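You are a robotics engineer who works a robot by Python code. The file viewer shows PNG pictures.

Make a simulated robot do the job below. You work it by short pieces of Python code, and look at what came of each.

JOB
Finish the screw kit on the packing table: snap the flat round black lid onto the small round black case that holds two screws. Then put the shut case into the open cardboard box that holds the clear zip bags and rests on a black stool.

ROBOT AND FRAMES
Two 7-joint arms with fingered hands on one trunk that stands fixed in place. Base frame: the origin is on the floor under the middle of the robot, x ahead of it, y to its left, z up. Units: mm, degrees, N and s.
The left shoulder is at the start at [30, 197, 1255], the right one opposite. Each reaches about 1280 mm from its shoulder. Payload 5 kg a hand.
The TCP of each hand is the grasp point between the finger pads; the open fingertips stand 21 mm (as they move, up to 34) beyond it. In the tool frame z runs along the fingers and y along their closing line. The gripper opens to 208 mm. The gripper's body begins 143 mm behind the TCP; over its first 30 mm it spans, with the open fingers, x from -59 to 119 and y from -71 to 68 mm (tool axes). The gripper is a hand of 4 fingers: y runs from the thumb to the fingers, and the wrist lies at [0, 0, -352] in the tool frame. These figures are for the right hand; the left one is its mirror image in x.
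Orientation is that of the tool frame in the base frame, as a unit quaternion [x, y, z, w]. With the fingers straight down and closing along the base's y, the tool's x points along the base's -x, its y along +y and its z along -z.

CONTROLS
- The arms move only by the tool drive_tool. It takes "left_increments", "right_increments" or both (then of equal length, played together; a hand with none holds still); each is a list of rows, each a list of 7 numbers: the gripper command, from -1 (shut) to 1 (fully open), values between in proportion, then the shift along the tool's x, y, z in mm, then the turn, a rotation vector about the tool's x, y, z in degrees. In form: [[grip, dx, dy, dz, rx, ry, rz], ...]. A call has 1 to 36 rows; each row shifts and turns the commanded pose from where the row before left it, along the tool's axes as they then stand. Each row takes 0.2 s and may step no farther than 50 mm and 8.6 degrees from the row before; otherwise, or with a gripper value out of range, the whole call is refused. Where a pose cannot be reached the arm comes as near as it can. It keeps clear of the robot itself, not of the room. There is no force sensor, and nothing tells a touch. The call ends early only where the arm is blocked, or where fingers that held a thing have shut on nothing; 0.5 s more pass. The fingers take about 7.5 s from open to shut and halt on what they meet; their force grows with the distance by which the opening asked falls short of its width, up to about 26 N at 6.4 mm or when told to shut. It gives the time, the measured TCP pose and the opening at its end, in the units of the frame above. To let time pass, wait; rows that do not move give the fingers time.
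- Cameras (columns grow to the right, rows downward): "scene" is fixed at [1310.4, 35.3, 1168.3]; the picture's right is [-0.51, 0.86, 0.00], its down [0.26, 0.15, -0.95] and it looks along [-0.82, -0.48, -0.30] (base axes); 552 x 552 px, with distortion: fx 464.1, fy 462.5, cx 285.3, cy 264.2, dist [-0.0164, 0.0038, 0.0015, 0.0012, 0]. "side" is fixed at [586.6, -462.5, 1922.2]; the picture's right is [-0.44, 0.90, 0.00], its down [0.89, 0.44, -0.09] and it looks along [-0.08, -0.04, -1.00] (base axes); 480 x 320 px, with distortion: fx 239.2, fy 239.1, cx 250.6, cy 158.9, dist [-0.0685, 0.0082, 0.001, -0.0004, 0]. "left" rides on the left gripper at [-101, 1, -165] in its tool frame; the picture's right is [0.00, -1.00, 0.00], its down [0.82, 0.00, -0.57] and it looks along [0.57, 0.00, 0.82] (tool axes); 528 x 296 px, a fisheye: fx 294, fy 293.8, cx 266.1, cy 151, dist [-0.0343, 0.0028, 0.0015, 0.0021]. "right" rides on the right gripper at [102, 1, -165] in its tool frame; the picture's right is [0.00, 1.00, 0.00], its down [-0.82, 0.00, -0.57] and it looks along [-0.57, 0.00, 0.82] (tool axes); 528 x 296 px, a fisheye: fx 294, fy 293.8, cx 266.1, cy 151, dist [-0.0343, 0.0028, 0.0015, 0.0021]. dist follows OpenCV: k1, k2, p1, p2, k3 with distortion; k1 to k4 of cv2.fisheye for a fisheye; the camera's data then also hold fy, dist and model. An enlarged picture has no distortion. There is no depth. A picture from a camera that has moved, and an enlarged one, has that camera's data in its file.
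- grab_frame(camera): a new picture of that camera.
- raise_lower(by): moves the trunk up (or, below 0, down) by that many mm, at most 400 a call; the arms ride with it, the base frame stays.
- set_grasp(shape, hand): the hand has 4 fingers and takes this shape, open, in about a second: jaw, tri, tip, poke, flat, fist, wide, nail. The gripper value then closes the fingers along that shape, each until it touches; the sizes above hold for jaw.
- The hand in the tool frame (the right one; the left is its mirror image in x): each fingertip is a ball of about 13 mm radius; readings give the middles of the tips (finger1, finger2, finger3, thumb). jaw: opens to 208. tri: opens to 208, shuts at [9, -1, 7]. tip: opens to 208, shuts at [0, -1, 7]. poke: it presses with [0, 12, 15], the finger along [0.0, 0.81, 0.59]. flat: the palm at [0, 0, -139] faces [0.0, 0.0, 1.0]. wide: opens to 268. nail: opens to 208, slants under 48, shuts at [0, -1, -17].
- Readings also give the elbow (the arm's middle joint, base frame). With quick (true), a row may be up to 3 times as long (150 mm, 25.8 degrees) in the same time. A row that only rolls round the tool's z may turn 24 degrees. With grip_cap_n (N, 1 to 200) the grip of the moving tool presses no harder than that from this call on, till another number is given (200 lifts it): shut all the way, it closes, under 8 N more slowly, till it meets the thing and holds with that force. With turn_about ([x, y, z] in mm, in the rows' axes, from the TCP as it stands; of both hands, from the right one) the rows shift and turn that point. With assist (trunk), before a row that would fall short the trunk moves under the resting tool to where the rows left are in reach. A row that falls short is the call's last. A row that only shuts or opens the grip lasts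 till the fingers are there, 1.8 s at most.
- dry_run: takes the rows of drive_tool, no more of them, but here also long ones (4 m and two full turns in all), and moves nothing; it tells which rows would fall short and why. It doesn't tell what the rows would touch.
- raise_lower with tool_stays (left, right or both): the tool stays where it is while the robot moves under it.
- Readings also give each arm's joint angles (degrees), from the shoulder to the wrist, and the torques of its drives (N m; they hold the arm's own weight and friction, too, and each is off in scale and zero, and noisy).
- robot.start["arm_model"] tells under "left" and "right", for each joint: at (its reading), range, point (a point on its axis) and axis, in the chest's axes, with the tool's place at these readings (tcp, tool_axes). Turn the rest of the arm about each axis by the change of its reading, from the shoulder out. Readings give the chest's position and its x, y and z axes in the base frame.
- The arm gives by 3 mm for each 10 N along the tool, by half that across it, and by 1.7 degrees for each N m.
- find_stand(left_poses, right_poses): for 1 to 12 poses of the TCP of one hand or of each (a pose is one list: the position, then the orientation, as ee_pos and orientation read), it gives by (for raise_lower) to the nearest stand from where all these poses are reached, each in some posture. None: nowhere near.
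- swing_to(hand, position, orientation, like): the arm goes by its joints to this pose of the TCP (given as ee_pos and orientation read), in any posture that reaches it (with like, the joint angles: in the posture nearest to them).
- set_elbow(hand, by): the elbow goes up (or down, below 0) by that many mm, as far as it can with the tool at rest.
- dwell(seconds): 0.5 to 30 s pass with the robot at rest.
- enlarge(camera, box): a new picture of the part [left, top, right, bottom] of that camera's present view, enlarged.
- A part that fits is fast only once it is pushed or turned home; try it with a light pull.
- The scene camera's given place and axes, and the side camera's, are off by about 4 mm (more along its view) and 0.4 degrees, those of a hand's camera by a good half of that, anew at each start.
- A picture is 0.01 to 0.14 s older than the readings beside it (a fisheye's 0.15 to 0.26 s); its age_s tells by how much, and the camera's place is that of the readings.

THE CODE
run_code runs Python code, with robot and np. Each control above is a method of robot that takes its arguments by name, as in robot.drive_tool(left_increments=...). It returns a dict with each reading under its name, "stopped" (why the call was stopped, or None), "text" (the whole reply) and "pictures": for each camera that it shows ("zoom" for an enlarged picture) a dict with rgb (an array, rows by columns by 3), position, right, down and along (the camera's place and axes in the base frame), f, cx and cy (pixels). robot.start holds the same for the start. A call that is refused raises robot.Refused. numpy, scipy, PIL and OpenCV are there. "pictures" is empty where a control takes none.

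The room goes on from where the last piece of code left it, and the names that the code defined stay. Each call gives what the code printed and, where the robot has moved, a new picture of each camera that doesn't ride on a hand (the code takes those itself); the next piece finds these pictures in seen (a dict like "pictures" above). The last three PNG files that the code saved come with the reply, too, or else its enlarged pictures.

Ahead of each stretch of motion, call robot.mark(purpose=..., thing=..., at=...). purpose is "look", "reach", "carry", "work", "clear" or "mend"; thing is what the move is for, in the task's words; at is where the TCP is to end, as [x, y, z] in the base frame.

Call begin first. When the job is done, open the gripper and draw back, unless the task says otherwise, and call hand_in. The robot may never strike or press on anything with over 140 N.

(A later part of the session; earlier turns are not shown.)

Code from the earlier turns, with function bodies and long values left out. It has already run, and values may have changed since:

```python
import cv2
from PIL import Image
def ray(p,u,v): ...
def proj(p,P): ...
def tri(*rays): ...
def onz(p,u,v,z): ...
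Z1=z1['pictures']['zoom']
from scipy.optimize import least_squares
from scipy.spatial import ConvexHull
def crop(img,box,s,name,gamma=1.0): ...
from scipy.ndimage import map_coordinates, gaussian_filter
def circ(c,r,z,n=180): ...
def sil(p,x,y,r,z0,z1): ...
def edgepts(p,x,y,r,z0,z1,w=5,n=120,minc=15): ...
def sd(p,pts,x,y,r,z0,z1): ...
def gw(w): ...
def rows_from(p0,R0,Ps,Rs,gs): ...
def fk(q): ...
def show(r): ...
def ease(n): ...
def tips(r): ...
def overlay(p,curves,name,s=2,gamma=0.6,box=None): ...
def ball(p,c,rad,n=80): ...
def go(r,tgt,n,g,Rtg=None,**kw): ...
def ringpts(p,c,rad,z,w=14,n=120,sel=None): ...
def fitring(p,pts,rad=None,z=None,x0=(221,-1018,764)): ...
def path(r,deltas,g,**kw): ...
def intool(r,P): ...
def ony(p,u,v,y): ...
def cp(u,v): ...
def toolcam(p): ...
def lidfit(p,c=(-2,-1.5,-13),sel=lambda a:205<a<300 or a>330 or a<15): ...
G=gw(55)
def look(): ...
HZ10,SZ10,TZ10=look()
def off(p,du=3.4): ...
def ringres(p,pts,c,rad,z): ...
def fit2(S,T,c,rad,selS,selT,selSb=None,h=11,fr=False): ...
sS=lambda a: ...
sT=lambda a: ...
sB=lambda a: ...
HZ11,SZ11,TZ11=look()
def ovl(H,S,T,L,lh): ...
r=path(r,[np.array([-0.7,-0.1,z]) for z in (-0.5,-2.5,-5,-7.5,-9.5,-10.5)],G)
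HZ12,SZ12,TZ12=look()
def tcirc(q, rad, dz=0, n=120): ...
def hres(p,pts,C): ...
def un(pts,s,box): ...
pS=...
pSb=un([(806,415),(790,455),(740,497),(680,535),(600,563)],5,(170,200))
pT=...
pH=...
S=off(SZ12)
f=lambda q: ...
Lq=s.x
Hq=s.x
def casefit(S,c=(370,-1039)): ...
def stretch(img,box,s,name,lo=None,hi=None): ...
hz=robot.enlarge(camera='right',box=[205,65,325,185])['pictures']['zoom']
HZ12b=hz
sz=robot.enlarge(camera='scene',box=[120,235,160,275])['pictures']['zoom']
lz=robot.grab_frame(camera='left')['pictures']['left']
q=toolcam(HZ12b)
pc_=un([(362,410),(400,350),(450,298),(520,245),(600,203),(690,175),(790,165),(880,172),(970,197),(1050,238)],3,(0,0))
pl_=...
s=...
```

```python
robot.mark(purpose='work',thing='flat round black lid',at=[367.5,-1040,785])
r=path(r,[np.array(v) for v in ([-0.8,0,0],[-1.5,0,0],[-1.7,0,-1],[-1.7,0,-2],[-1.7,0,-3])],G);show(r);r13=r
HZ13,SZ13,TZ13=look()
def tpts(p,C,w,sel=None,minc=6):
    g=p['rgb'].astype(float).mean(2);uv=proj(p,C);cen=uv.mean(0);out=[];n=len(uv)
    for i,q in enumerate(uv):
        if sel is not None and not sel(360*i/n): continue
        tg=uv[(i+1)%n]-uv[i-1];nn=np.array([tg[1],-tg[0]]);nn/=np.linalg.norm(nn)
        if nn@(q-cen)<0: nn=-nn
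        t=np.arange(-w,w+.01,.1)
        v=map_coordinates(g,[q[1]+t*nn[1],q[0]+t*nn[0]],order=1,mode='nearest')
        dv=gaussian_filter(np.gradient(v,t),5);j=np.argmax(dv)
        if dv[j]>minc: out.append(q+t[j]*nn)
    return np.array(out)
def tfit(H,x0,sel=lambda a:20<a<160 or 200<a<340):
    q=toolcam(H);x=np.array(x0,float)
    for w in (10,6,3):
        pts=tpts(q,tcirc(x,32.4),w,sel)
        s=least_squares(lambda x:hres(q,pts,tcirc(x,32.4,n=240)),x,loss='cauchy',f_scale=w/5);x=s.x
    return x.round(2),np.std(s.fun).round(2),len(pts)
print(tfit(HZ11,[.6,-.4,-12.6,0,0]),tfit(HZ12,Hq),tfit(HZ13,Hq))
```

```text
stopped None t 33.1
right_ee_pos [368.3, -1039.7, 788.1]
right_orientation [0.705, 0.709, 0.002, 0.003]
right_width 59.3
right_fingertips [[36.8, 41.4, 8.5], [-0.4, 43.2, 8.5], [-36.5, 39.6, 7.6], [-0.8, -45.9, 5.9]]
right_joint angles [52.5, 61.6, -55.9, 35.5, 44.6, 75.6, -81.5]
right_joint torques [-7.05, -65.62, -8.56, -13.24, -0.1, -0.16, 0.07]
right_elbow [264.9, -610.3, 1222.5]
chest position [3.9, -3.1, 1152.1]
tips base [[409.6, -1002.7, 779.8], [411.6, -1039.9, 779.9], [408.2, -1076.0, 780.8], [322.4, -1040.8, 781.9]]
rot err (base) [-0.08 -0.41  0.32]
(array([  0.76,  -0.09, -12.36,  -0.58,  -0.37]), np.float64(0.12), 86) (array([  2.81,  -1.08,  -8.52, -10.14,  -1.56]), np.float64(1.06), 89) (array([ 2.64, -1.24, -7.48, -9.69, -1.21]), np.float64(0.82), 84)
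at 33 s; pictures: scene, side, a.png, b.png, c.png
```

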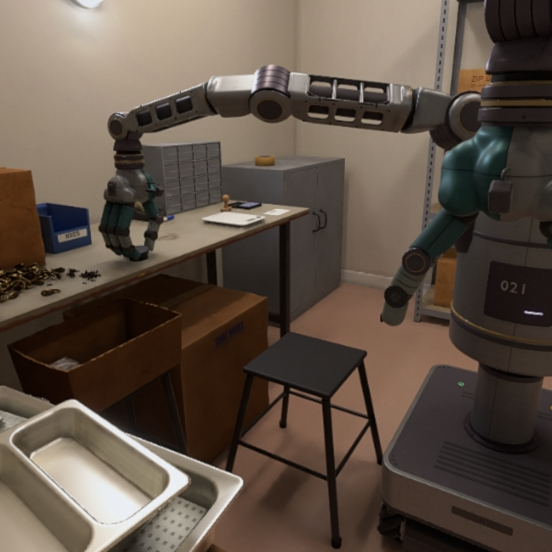

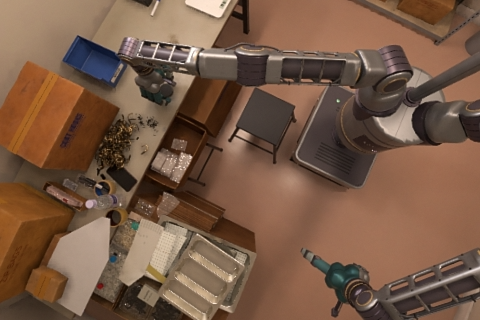

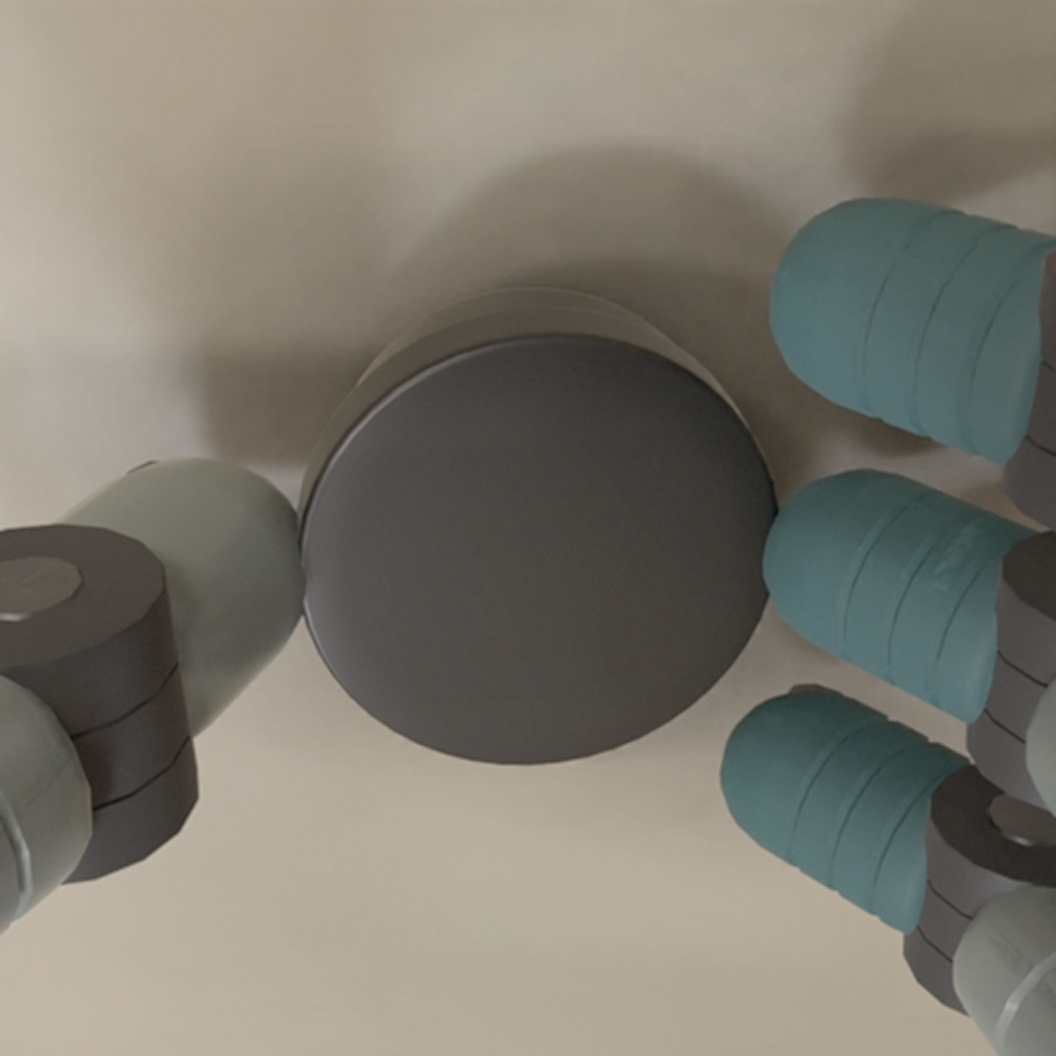

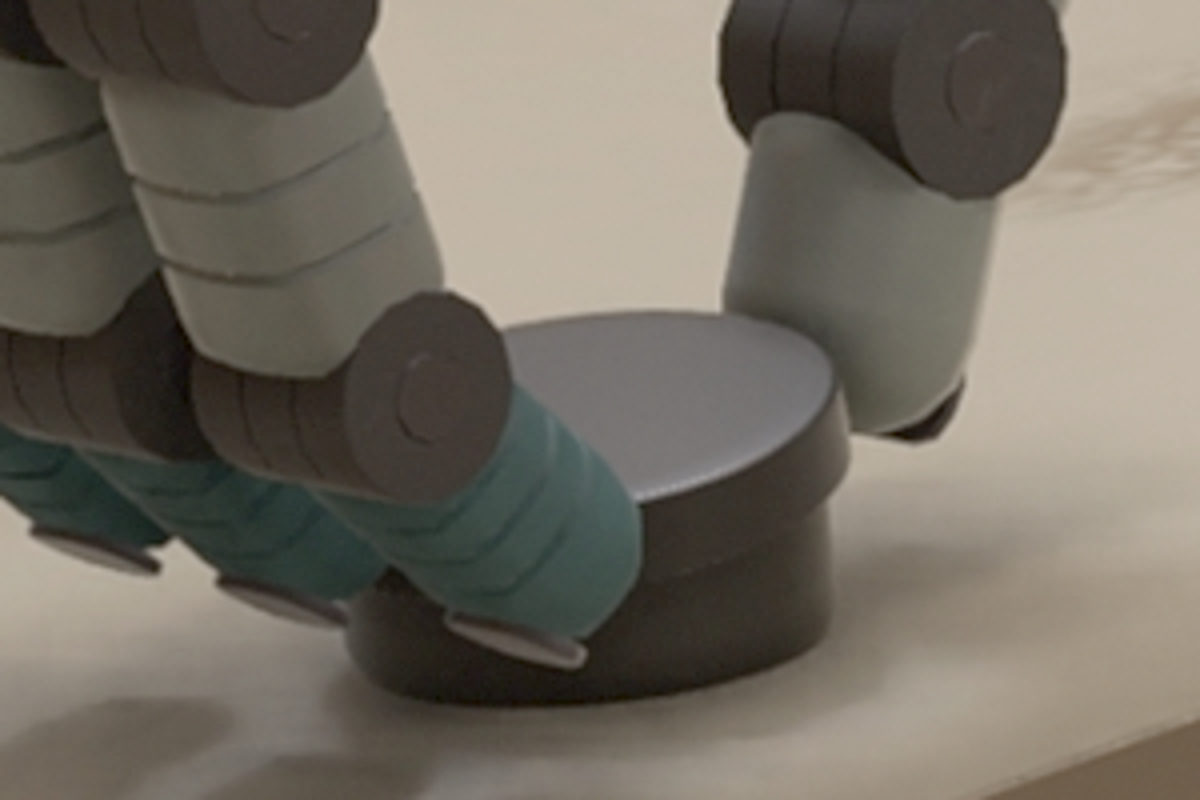

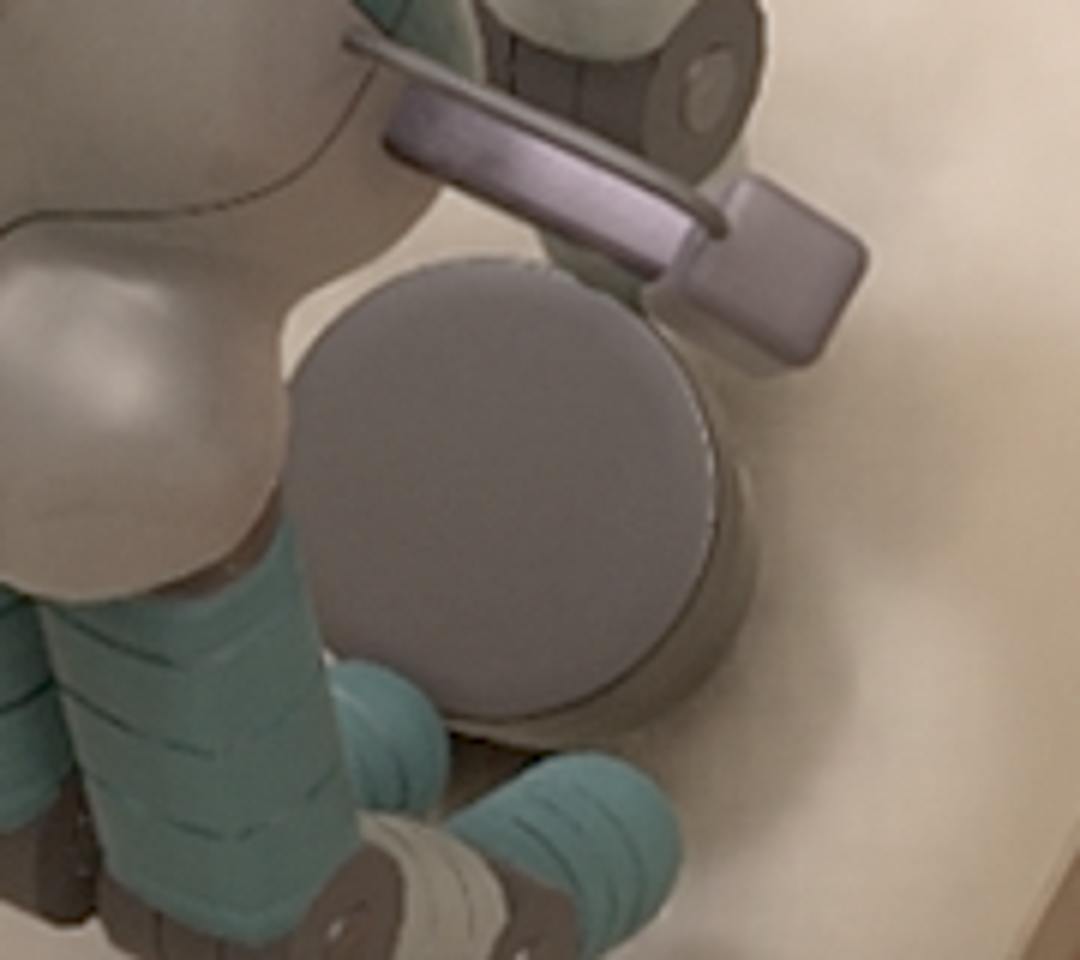

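```python
robot.mark(purpose='mend',thing='flat round black lid',at=[365.5,-1040,791.5])
rows=[[G,0,0,-2.0,0,0,0],[G,0,0,-1.9,-0.8,0,0],[G,0,0,0,-1.4,0,0],[G,-0.2,-0.3,0,-1.4,0,0],[G,-0.2,-0.4,0,-0.9,0,0],[G,0,-0.3,0,0,0,0]]
r=robot.drive_tool(right_increments=rows,turn_about=[0,-31,12]);show(r);r14=r
HZ14,SZ14,TZ14=look()
print(tfit(HZ14,[2.6,-1.2,-8,-9.7,-1.2]))
for S_ in (SZ11,SZ12,SZ13,SZ14): print(casefit(S_))
```

```text
stopped None t 34.8
right_ee_pos [366.3, -1040.3, 791.9]
right_orientation [0.705, 0.708, 0.032, 0.029]
right_width 54.5
right_fingertips [[37.8, 39.2, 7.6], [-0.6, 39.4, 8.0], [-37.4, 38.5, 8.4], [0.0, -41.6, 4.9]]
right_joint angles [52.8, 58.9, -53.5, 40.5, 46.8, 73.1, -85.9]
right_joint torques [-7.75, -67.13, -8.37, -14.21, 0.46, 0.07, 0.02]
right_elbow [259.1, -607.8, 1240.7]
chest position [3.9, -3.4, 1152.1]
tips base [[405.8, -1002.3, 787.9], [406.2, -1040.7, 787.3], [405.5, -1077.5, 786.7], [325.3, -1040.4, 783.4]]
rot err (base) [ 0.24 -4.94  0.24]
(array([  4.18,   0.12, -13.48, -11.63,  -4.35]), np.float64(1.36), 63)
(array([  371.8 , -1036.74]), 104)
(array([  372.11, -1037.44]), 102)
(array([  371.11, -1038.15]), 102)
(array([  372.52, -1036.89]), 96)
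at 35 s; pictures: scene, side, a.png, b.png, c.png
```

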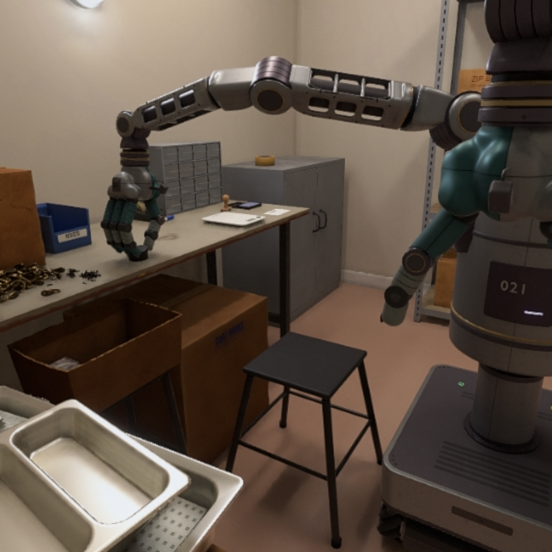

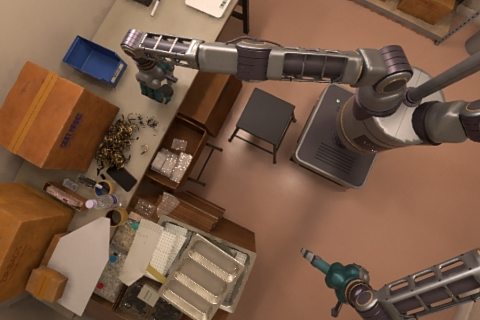

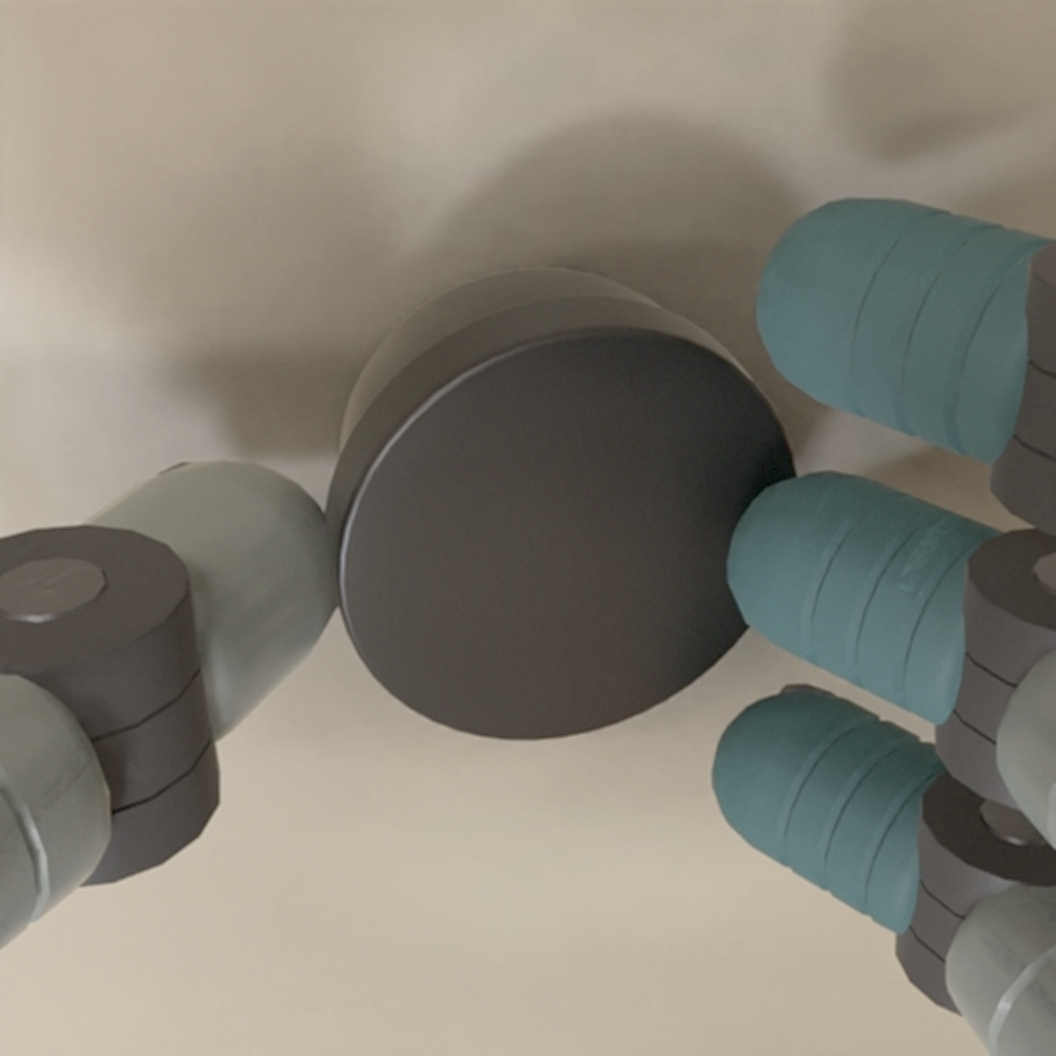

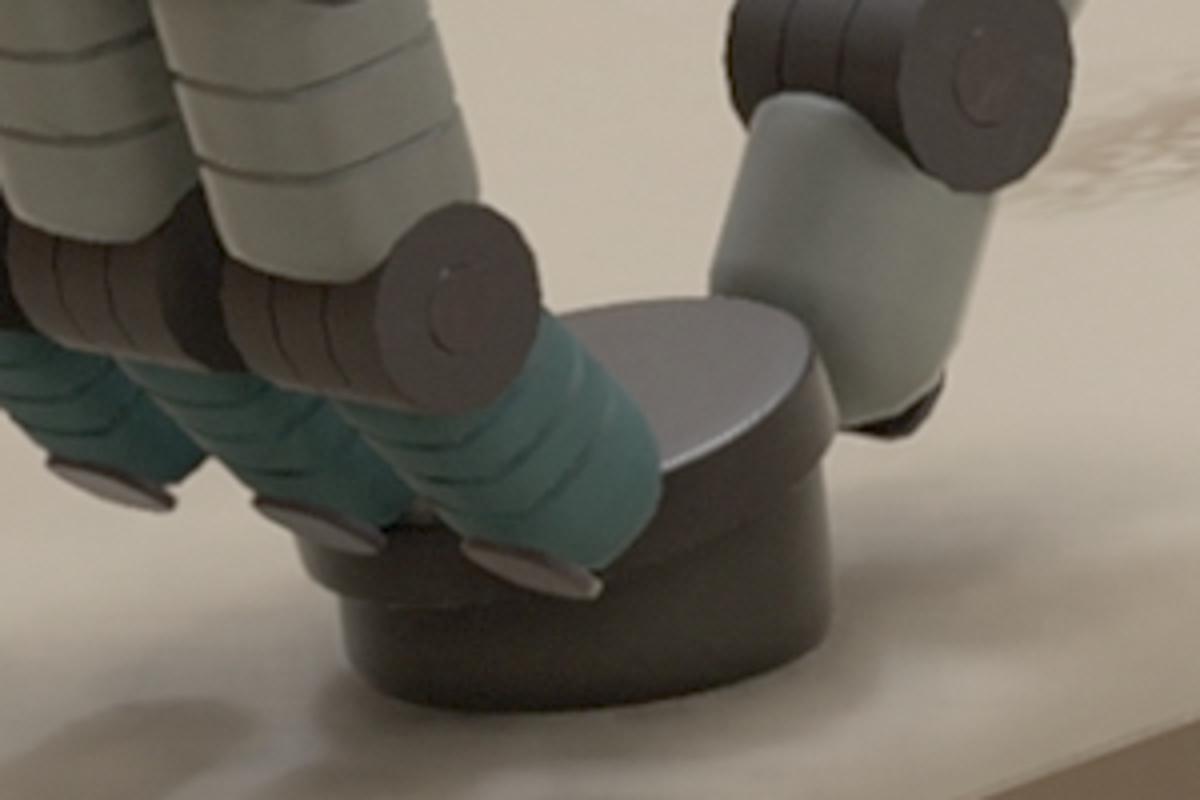

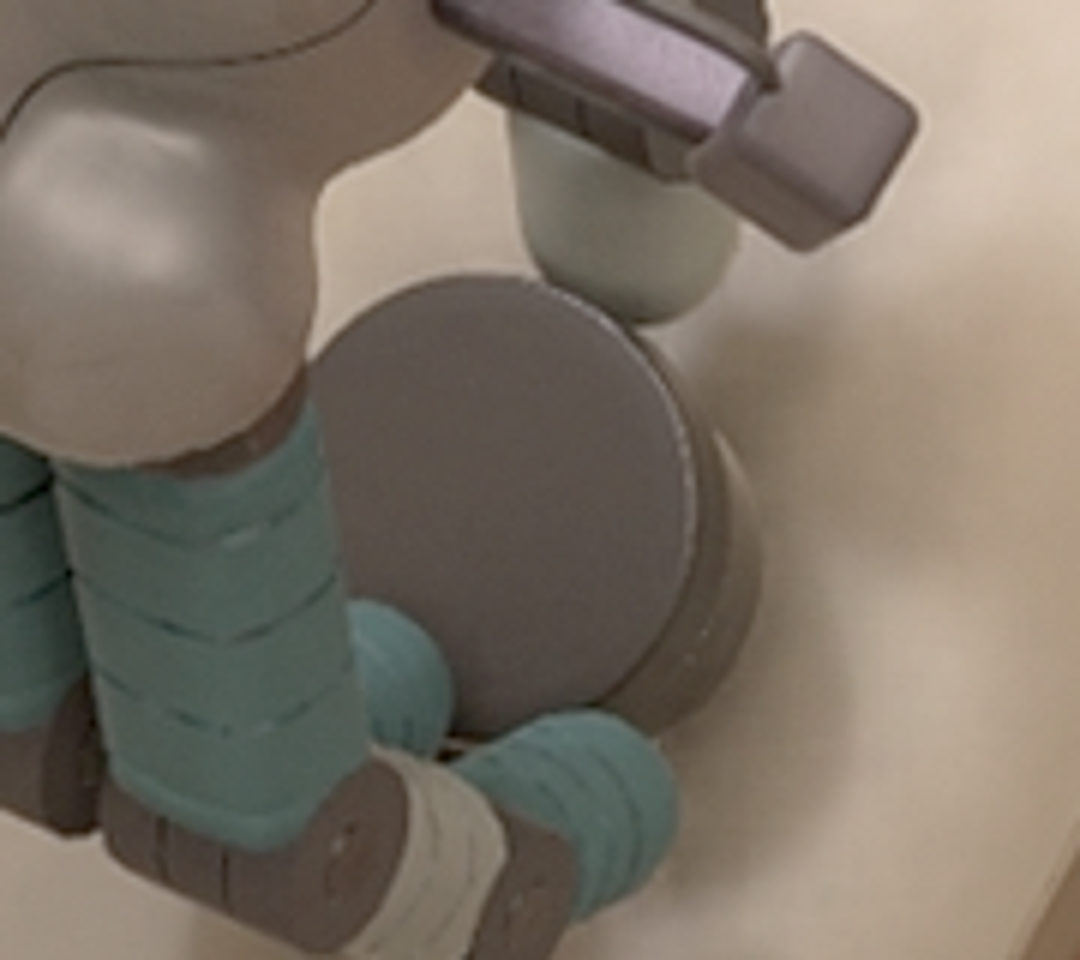

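```python
pS=un([(570,312),(620,302),(690,297),(740,300),(785,316),(808,348),(795,385),(755,423),(700,457),(670,471)],4,(120,170))
pSb=un([(836,425),(820,462),(770,506),(700,545),(620,578),(480,603),(400,606),(345,597),(310,575)],4,(120,170))
pT=un([(318,355),(360,315),(420,285),(490,273),(550,283),(620,327),(670,395),(695,490),(683,585),(645,660),(600,703)],6,(150,90))
pH=un([(340,570),(352,510),(395,435),(460,377),(530,342),(620,327),(700,345),(760,395),(792,455),(740,637),(690,682),(620,721),(530,739),(450,728),(385,685),(350,630)],2,(0,0))
S=off(SZ14)
f=lambda q:np.r_[hres(S,pS,tcirc(q,32.5)),hres(S,pSb,tcirc(q,32.5,-q[5])),hres(TZ14,pT,tcirc(q,32.5))]
s=least_squares(f,[373,-1039,784,-11,-1,11],loss='soft_l1',f_scale=.4);print(s.x.round(2),np.std(s.fun));Lq=s.x
B=tcirc(Lq,32.5,-Lq[5]);print('bottom edge -x,+x',B[60],B[0],'top',tcirc(Lq,32.5)[[60,0]])
q=toolcam(HZ14)
s=least_squares(lambda x:hres(q,pH,tcirc(x,32.4)),[4,-1,-12,-15,-1]);print(s.x.round(2),np.std(s.fun));Hq=s.x
overlay(S,[(tcirc(Lq,32.5),(0,255,0)),(B,(0,255,0)),(circ((370.6,-1038.9),29.4,776.7),(255,0,0))],'b.png',s=5,box=(170,200,370,360),gamma=.4)
sz=robot.enlarge(camera='scene',box=[120,235,160,275])['pictures']['zoom']
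stretch(sz['rgb'],(0,0,552,552),2,'a.png',lo=0,hi=90)
hz=robot.enlarge(camera='right',box=[205,65,325,185])['pictures']['zoom'];HZ14b=hz
stretch(hz['rgb'],(0,0,528,400),3,'c.png',hi=110)
```

```text
[  373.63 -1038.88   784.31   -12.42     2.52    10.57] 0.4358389554222173
bottom edge -x,+x [  339.61755589 -1038.42702598   780.98779659] [  403.09636219 -1038.42702598   767.00776975] top [[  341.88941178 -1038.88170239   791.30356363]
 [  405.36821808 -1038.88170239   777.32353679]]
[  6.62  -1.07 -12.02 -16.84   2.64] 0.45298942971013867
at 35 s; pictures: b.png, a.png, c.png
```

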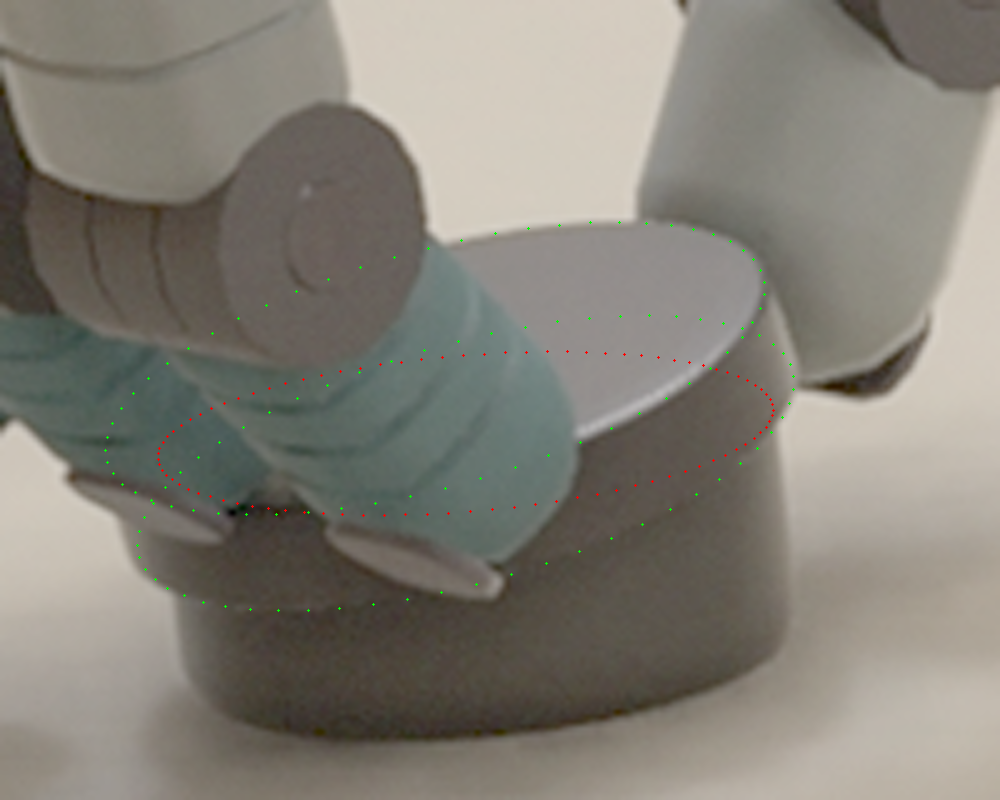

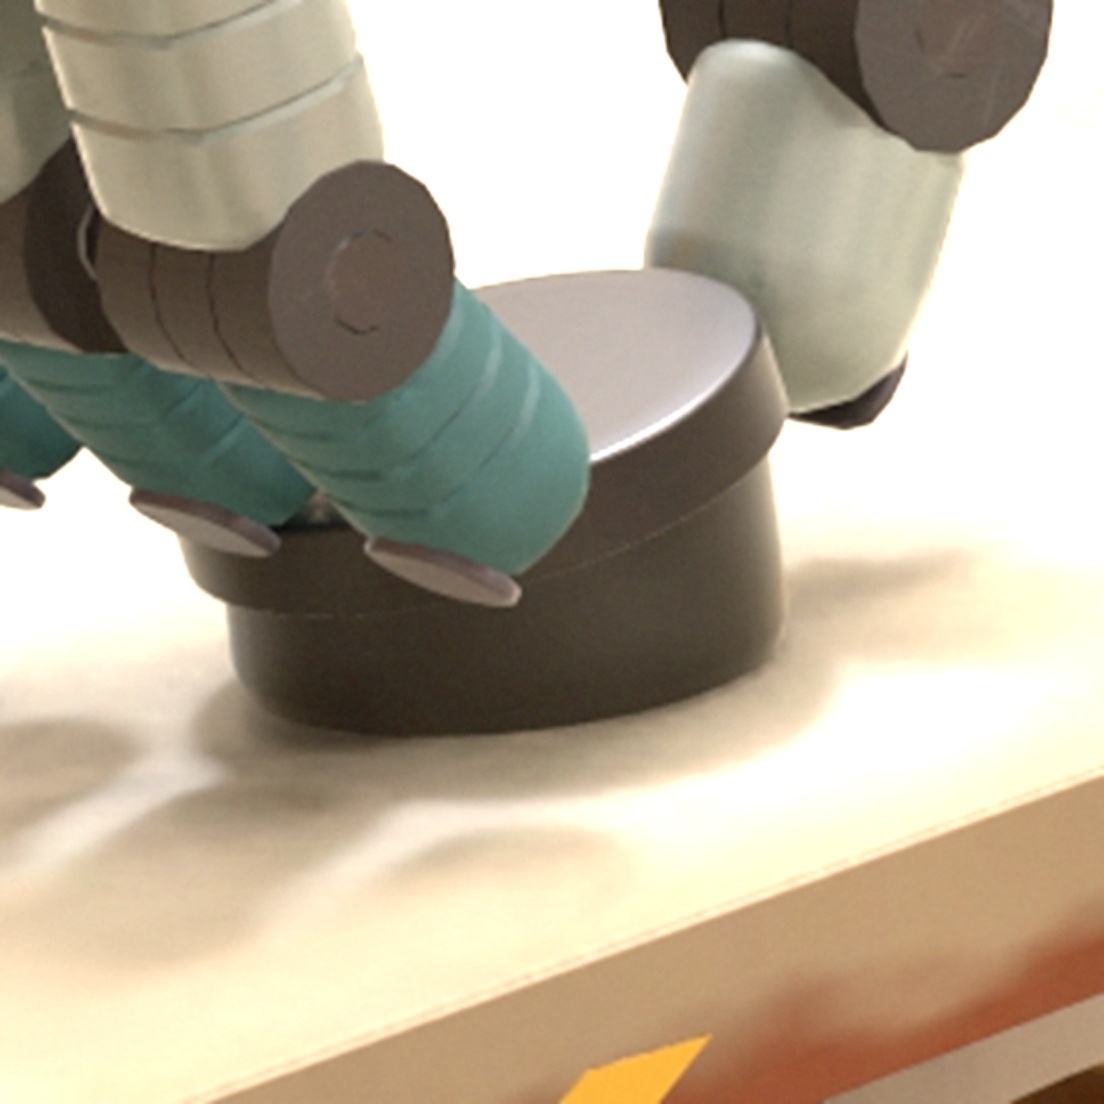

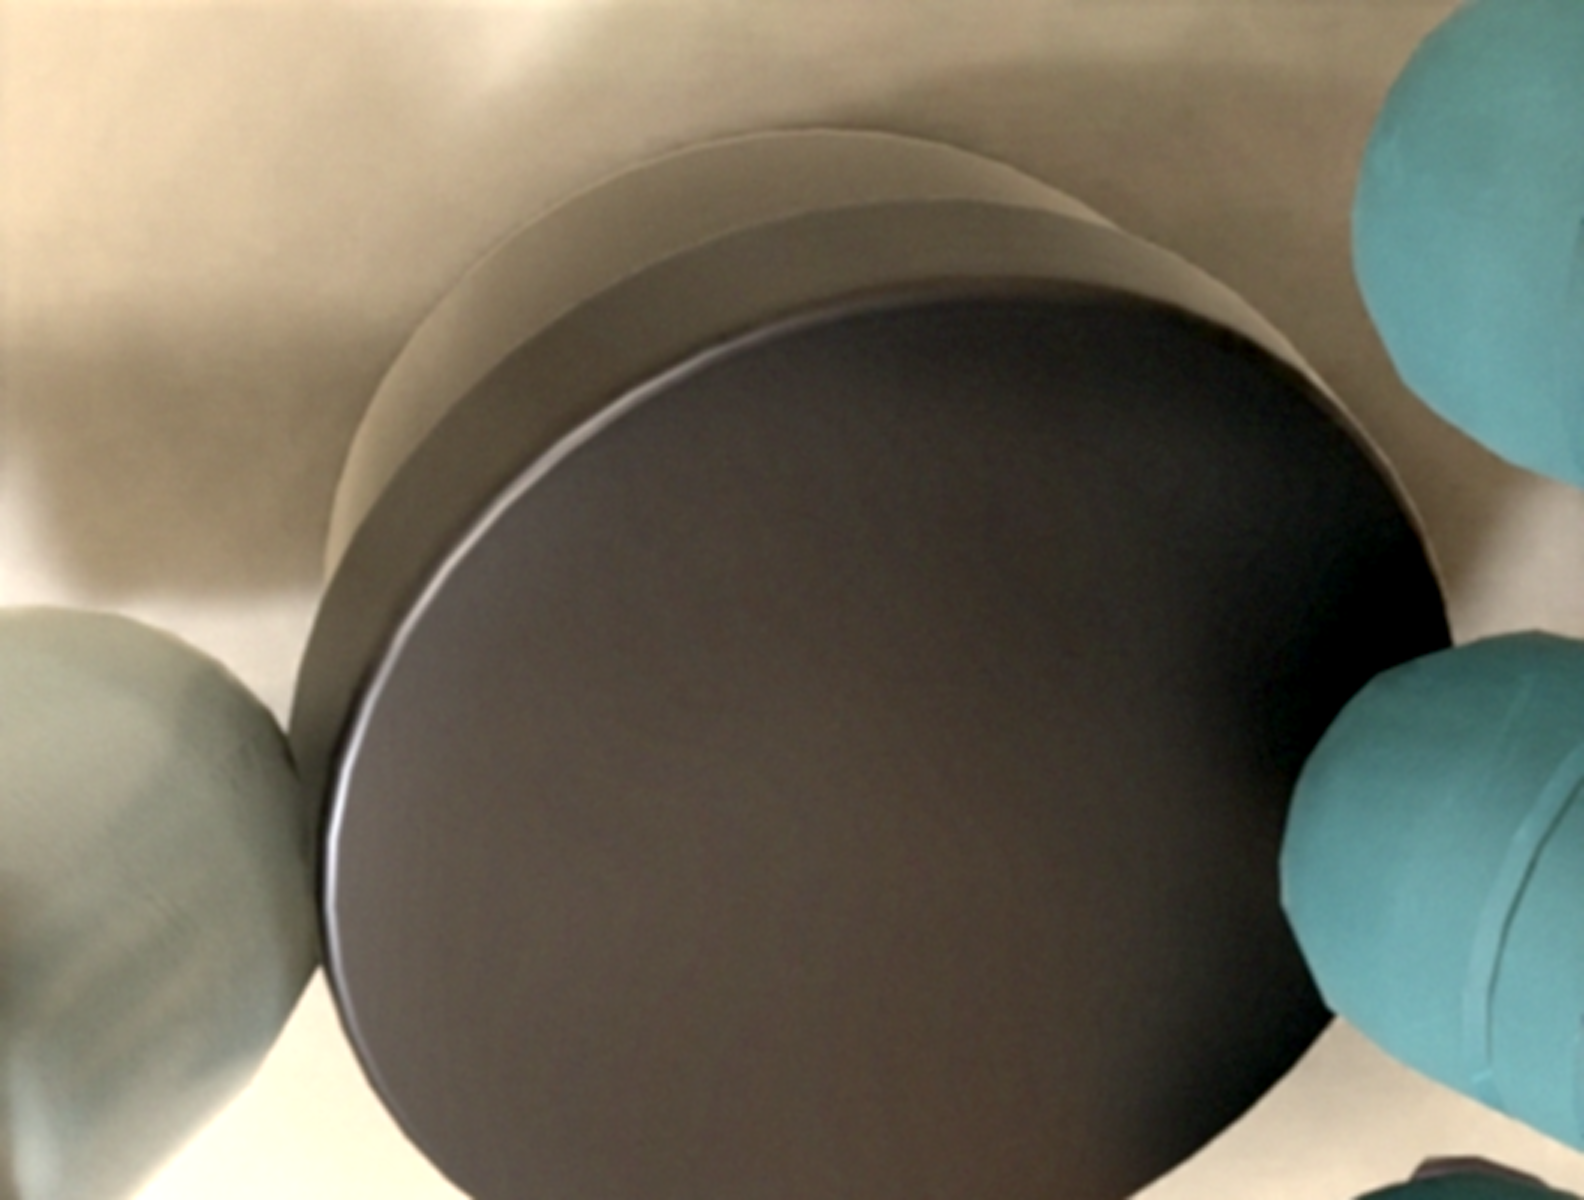

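```python
robot.mark(purpose='mend',thing='flat round black lid',at=[369,-1040,792])
r=robot.drive_tool(right_increments=[[gw(78),0,0.3,0,0,0,0],[gw(78),0,0.7,0,0,0,0],[gw(78),0,0.7,0,1,0,0],[gw(78),0,0.7,0,1.5,0,0],[gw(78),0,0.5,0,1.5,0,0],[gw(78),0,0.1,0,0.8,0,0]]);show(r);r15=r
HZ15,SZ15,TZ15=look()
```

```text
stopped None t 37.3
right_ee_pos [368.9, -1039.3, 791.5]
right_orientation [0.706, 0.709, 0.0, 0.0]
right_width 78.3
right_fingertips [[37.1, 50.9, 8.0], [0.2, 51.7, 7.8], [-37.0, 51.5, 8.3], [-0.3, -53.8, 5.3]]
right_joint angles [52.3, 61.4, -55.7, 35.3, 43.7, 76.0, -81.0]
right_joint torques [-7.89, -69.89, -9.34, -14.9, -0.04, 0.22, 0.08]
right_elbow [268.0, -606.1, 1226.1]
chest position [3.9, -3.3, 1152.6]
tips base [[419.6, -1002.0, 783.5], [420.6, -1038.9, 783.7], [420.6, -1076.1, 783.2], [315.1, -1039.8, 786.2]]
rot err (base) [0.   0.   0.24]
at 37 s; pictures: scene, side, a.png, b.png, c.png
```

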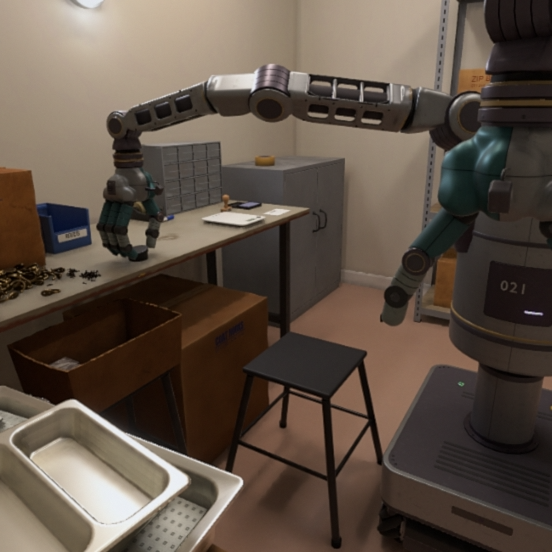

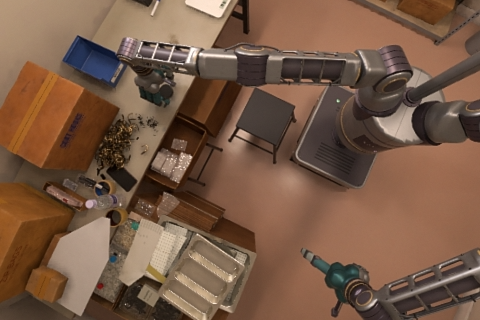

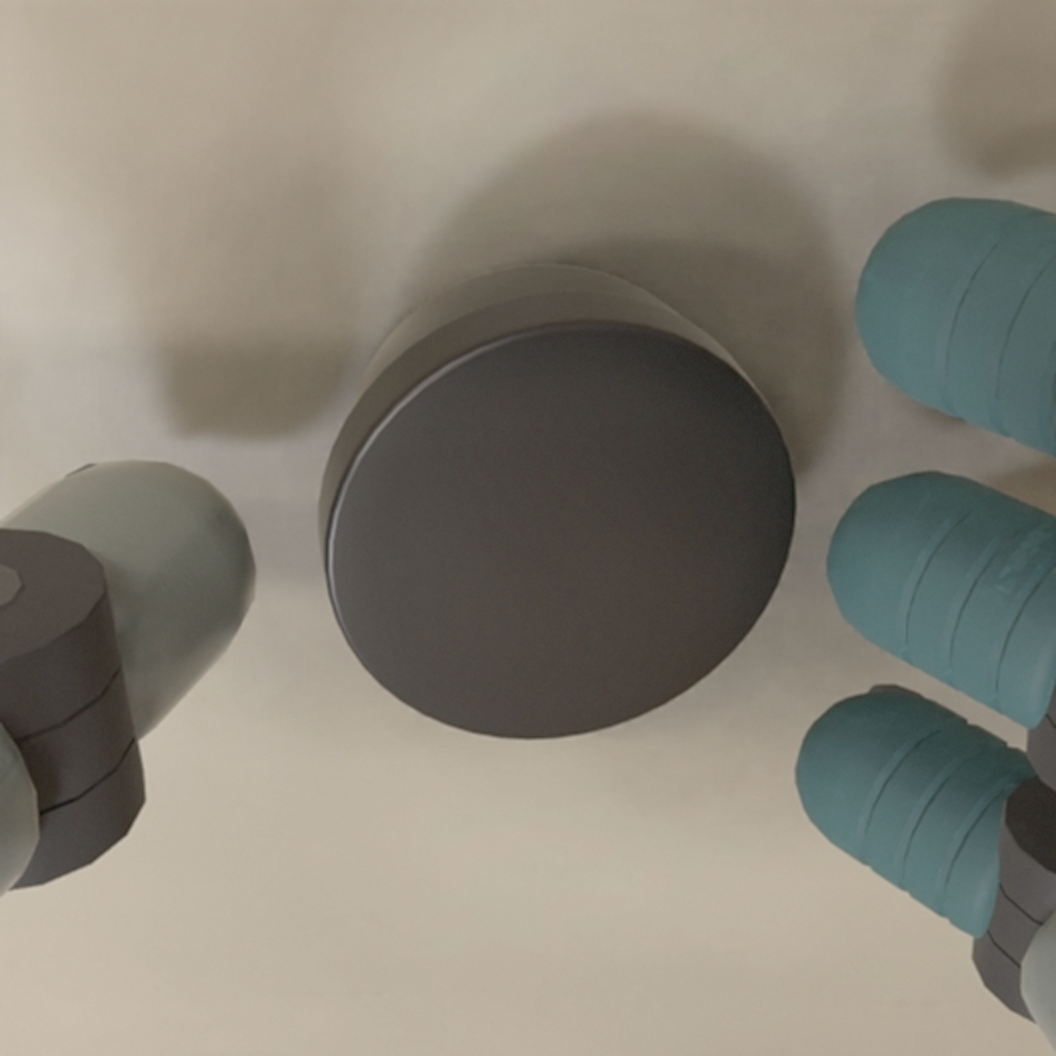

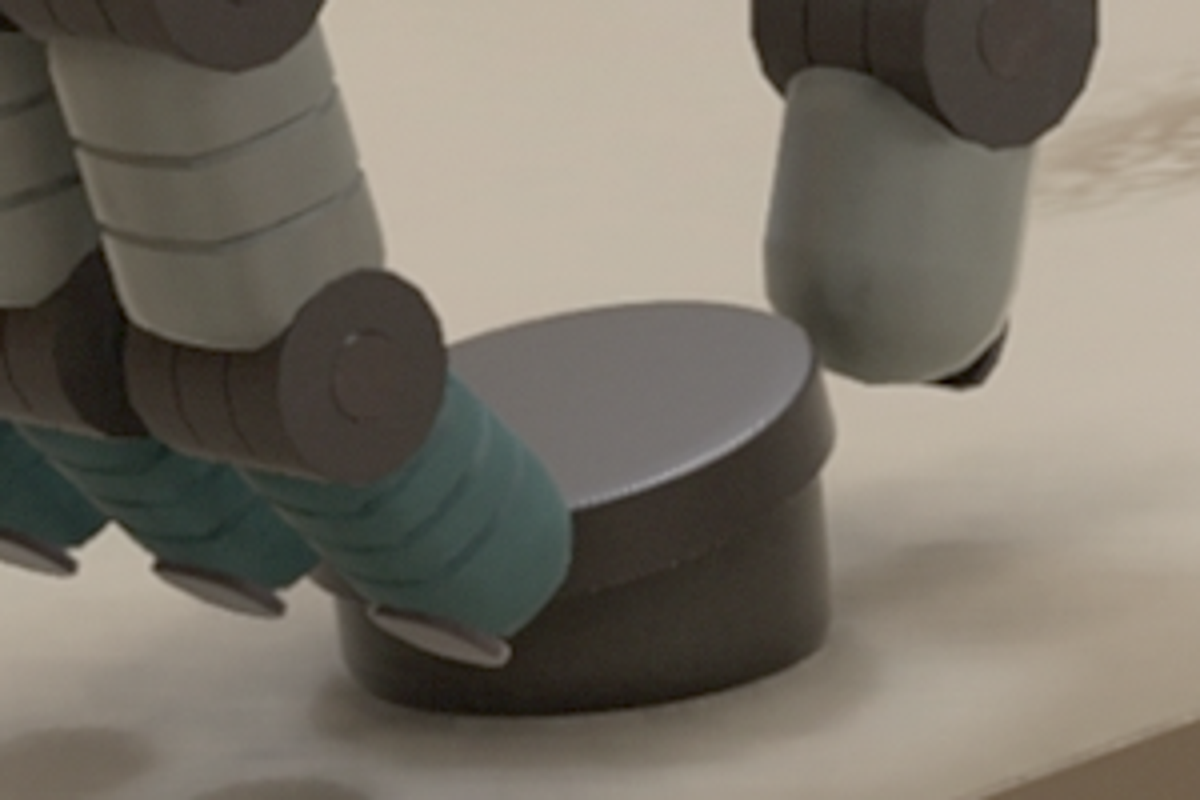

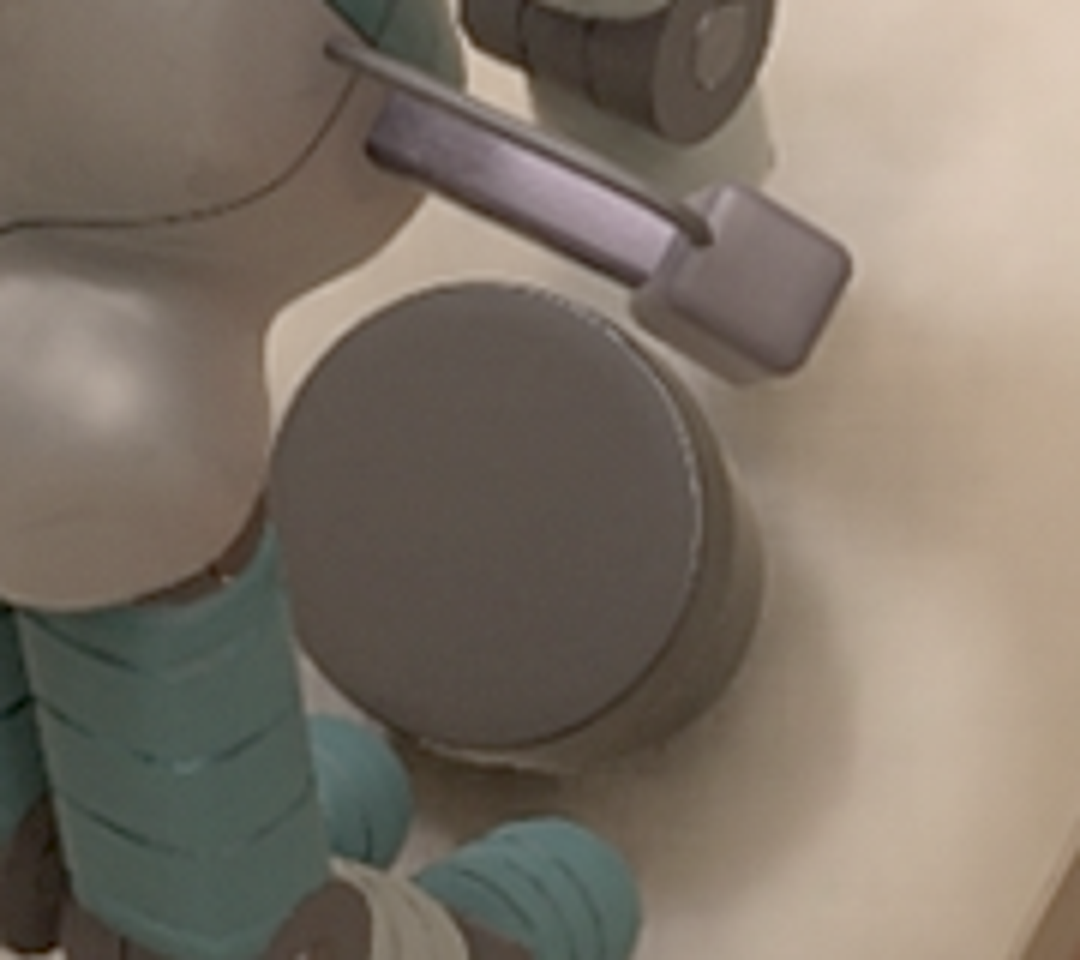

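```python
def wfit(S,T,x0,selS=lambda a:150<a<165 or 195<a<245,selT=lambda a:175<a<275):
    S=off(S);x=np.array(x0,float)
    for w in (4,3,2):
        a=tpts(S,tcirc(x,32.6),w,selS);b=tpts(T,tcirc(x,32.6),w,selT)
        s=least_squares(lambda q:np.r_[hres(S,a,tcirc(np.r_[q,x[3:]],32.6)),hres(T,b,tcirc(np.r_[q,x[3:]],32.6))],x[:3],loss='cauchy',f_scale=.4);x[:3]=s.x
    return x.round(2),np.std(s.fun).round(2),len(a),len(b)
h=tfit(HZ15,[5.5,-1,-12,-12,1],sel=lambda a:a>185 or a<40);print(h)
print(wfit(SZ15,TZ15,[374,-1038,784,h[0][3],h[0][4]]))
print(casefit(SZ15,(372,-1037)))
hz=robot.enlarge(camera='right',box=[205,65,325,185])['pictures']['zoom'];HZ15b=hz
stretch(hz['rgb'],(0,0,528,400),3,'c.png',hi=110)
sz=robot.enlarge(camera='scene',box=[120,235,160,275])['pictures']['zoom']
stretch(sz['rgb'],(0,0,552,552),2,'a.png',lo=0,hi=90)
overlay(TZ15,[(circ((370.1,-1038.5),29.3,756),(255,0,0))],'b.png',s=8,box=(175,120,295,235))
```

```text
(array([  5.16,   0.2 , -10.73, -11.48,   1.22]), np.float64(0.12), 72)
(array([  374.19, -1037.94,   784.56,   -11.48,     1.22]), np.float64(0.3), 16, 33)
(array([  373.82, -1035.76]), 102)
at 37 s; pictures: c.png, a.png, b.png
```

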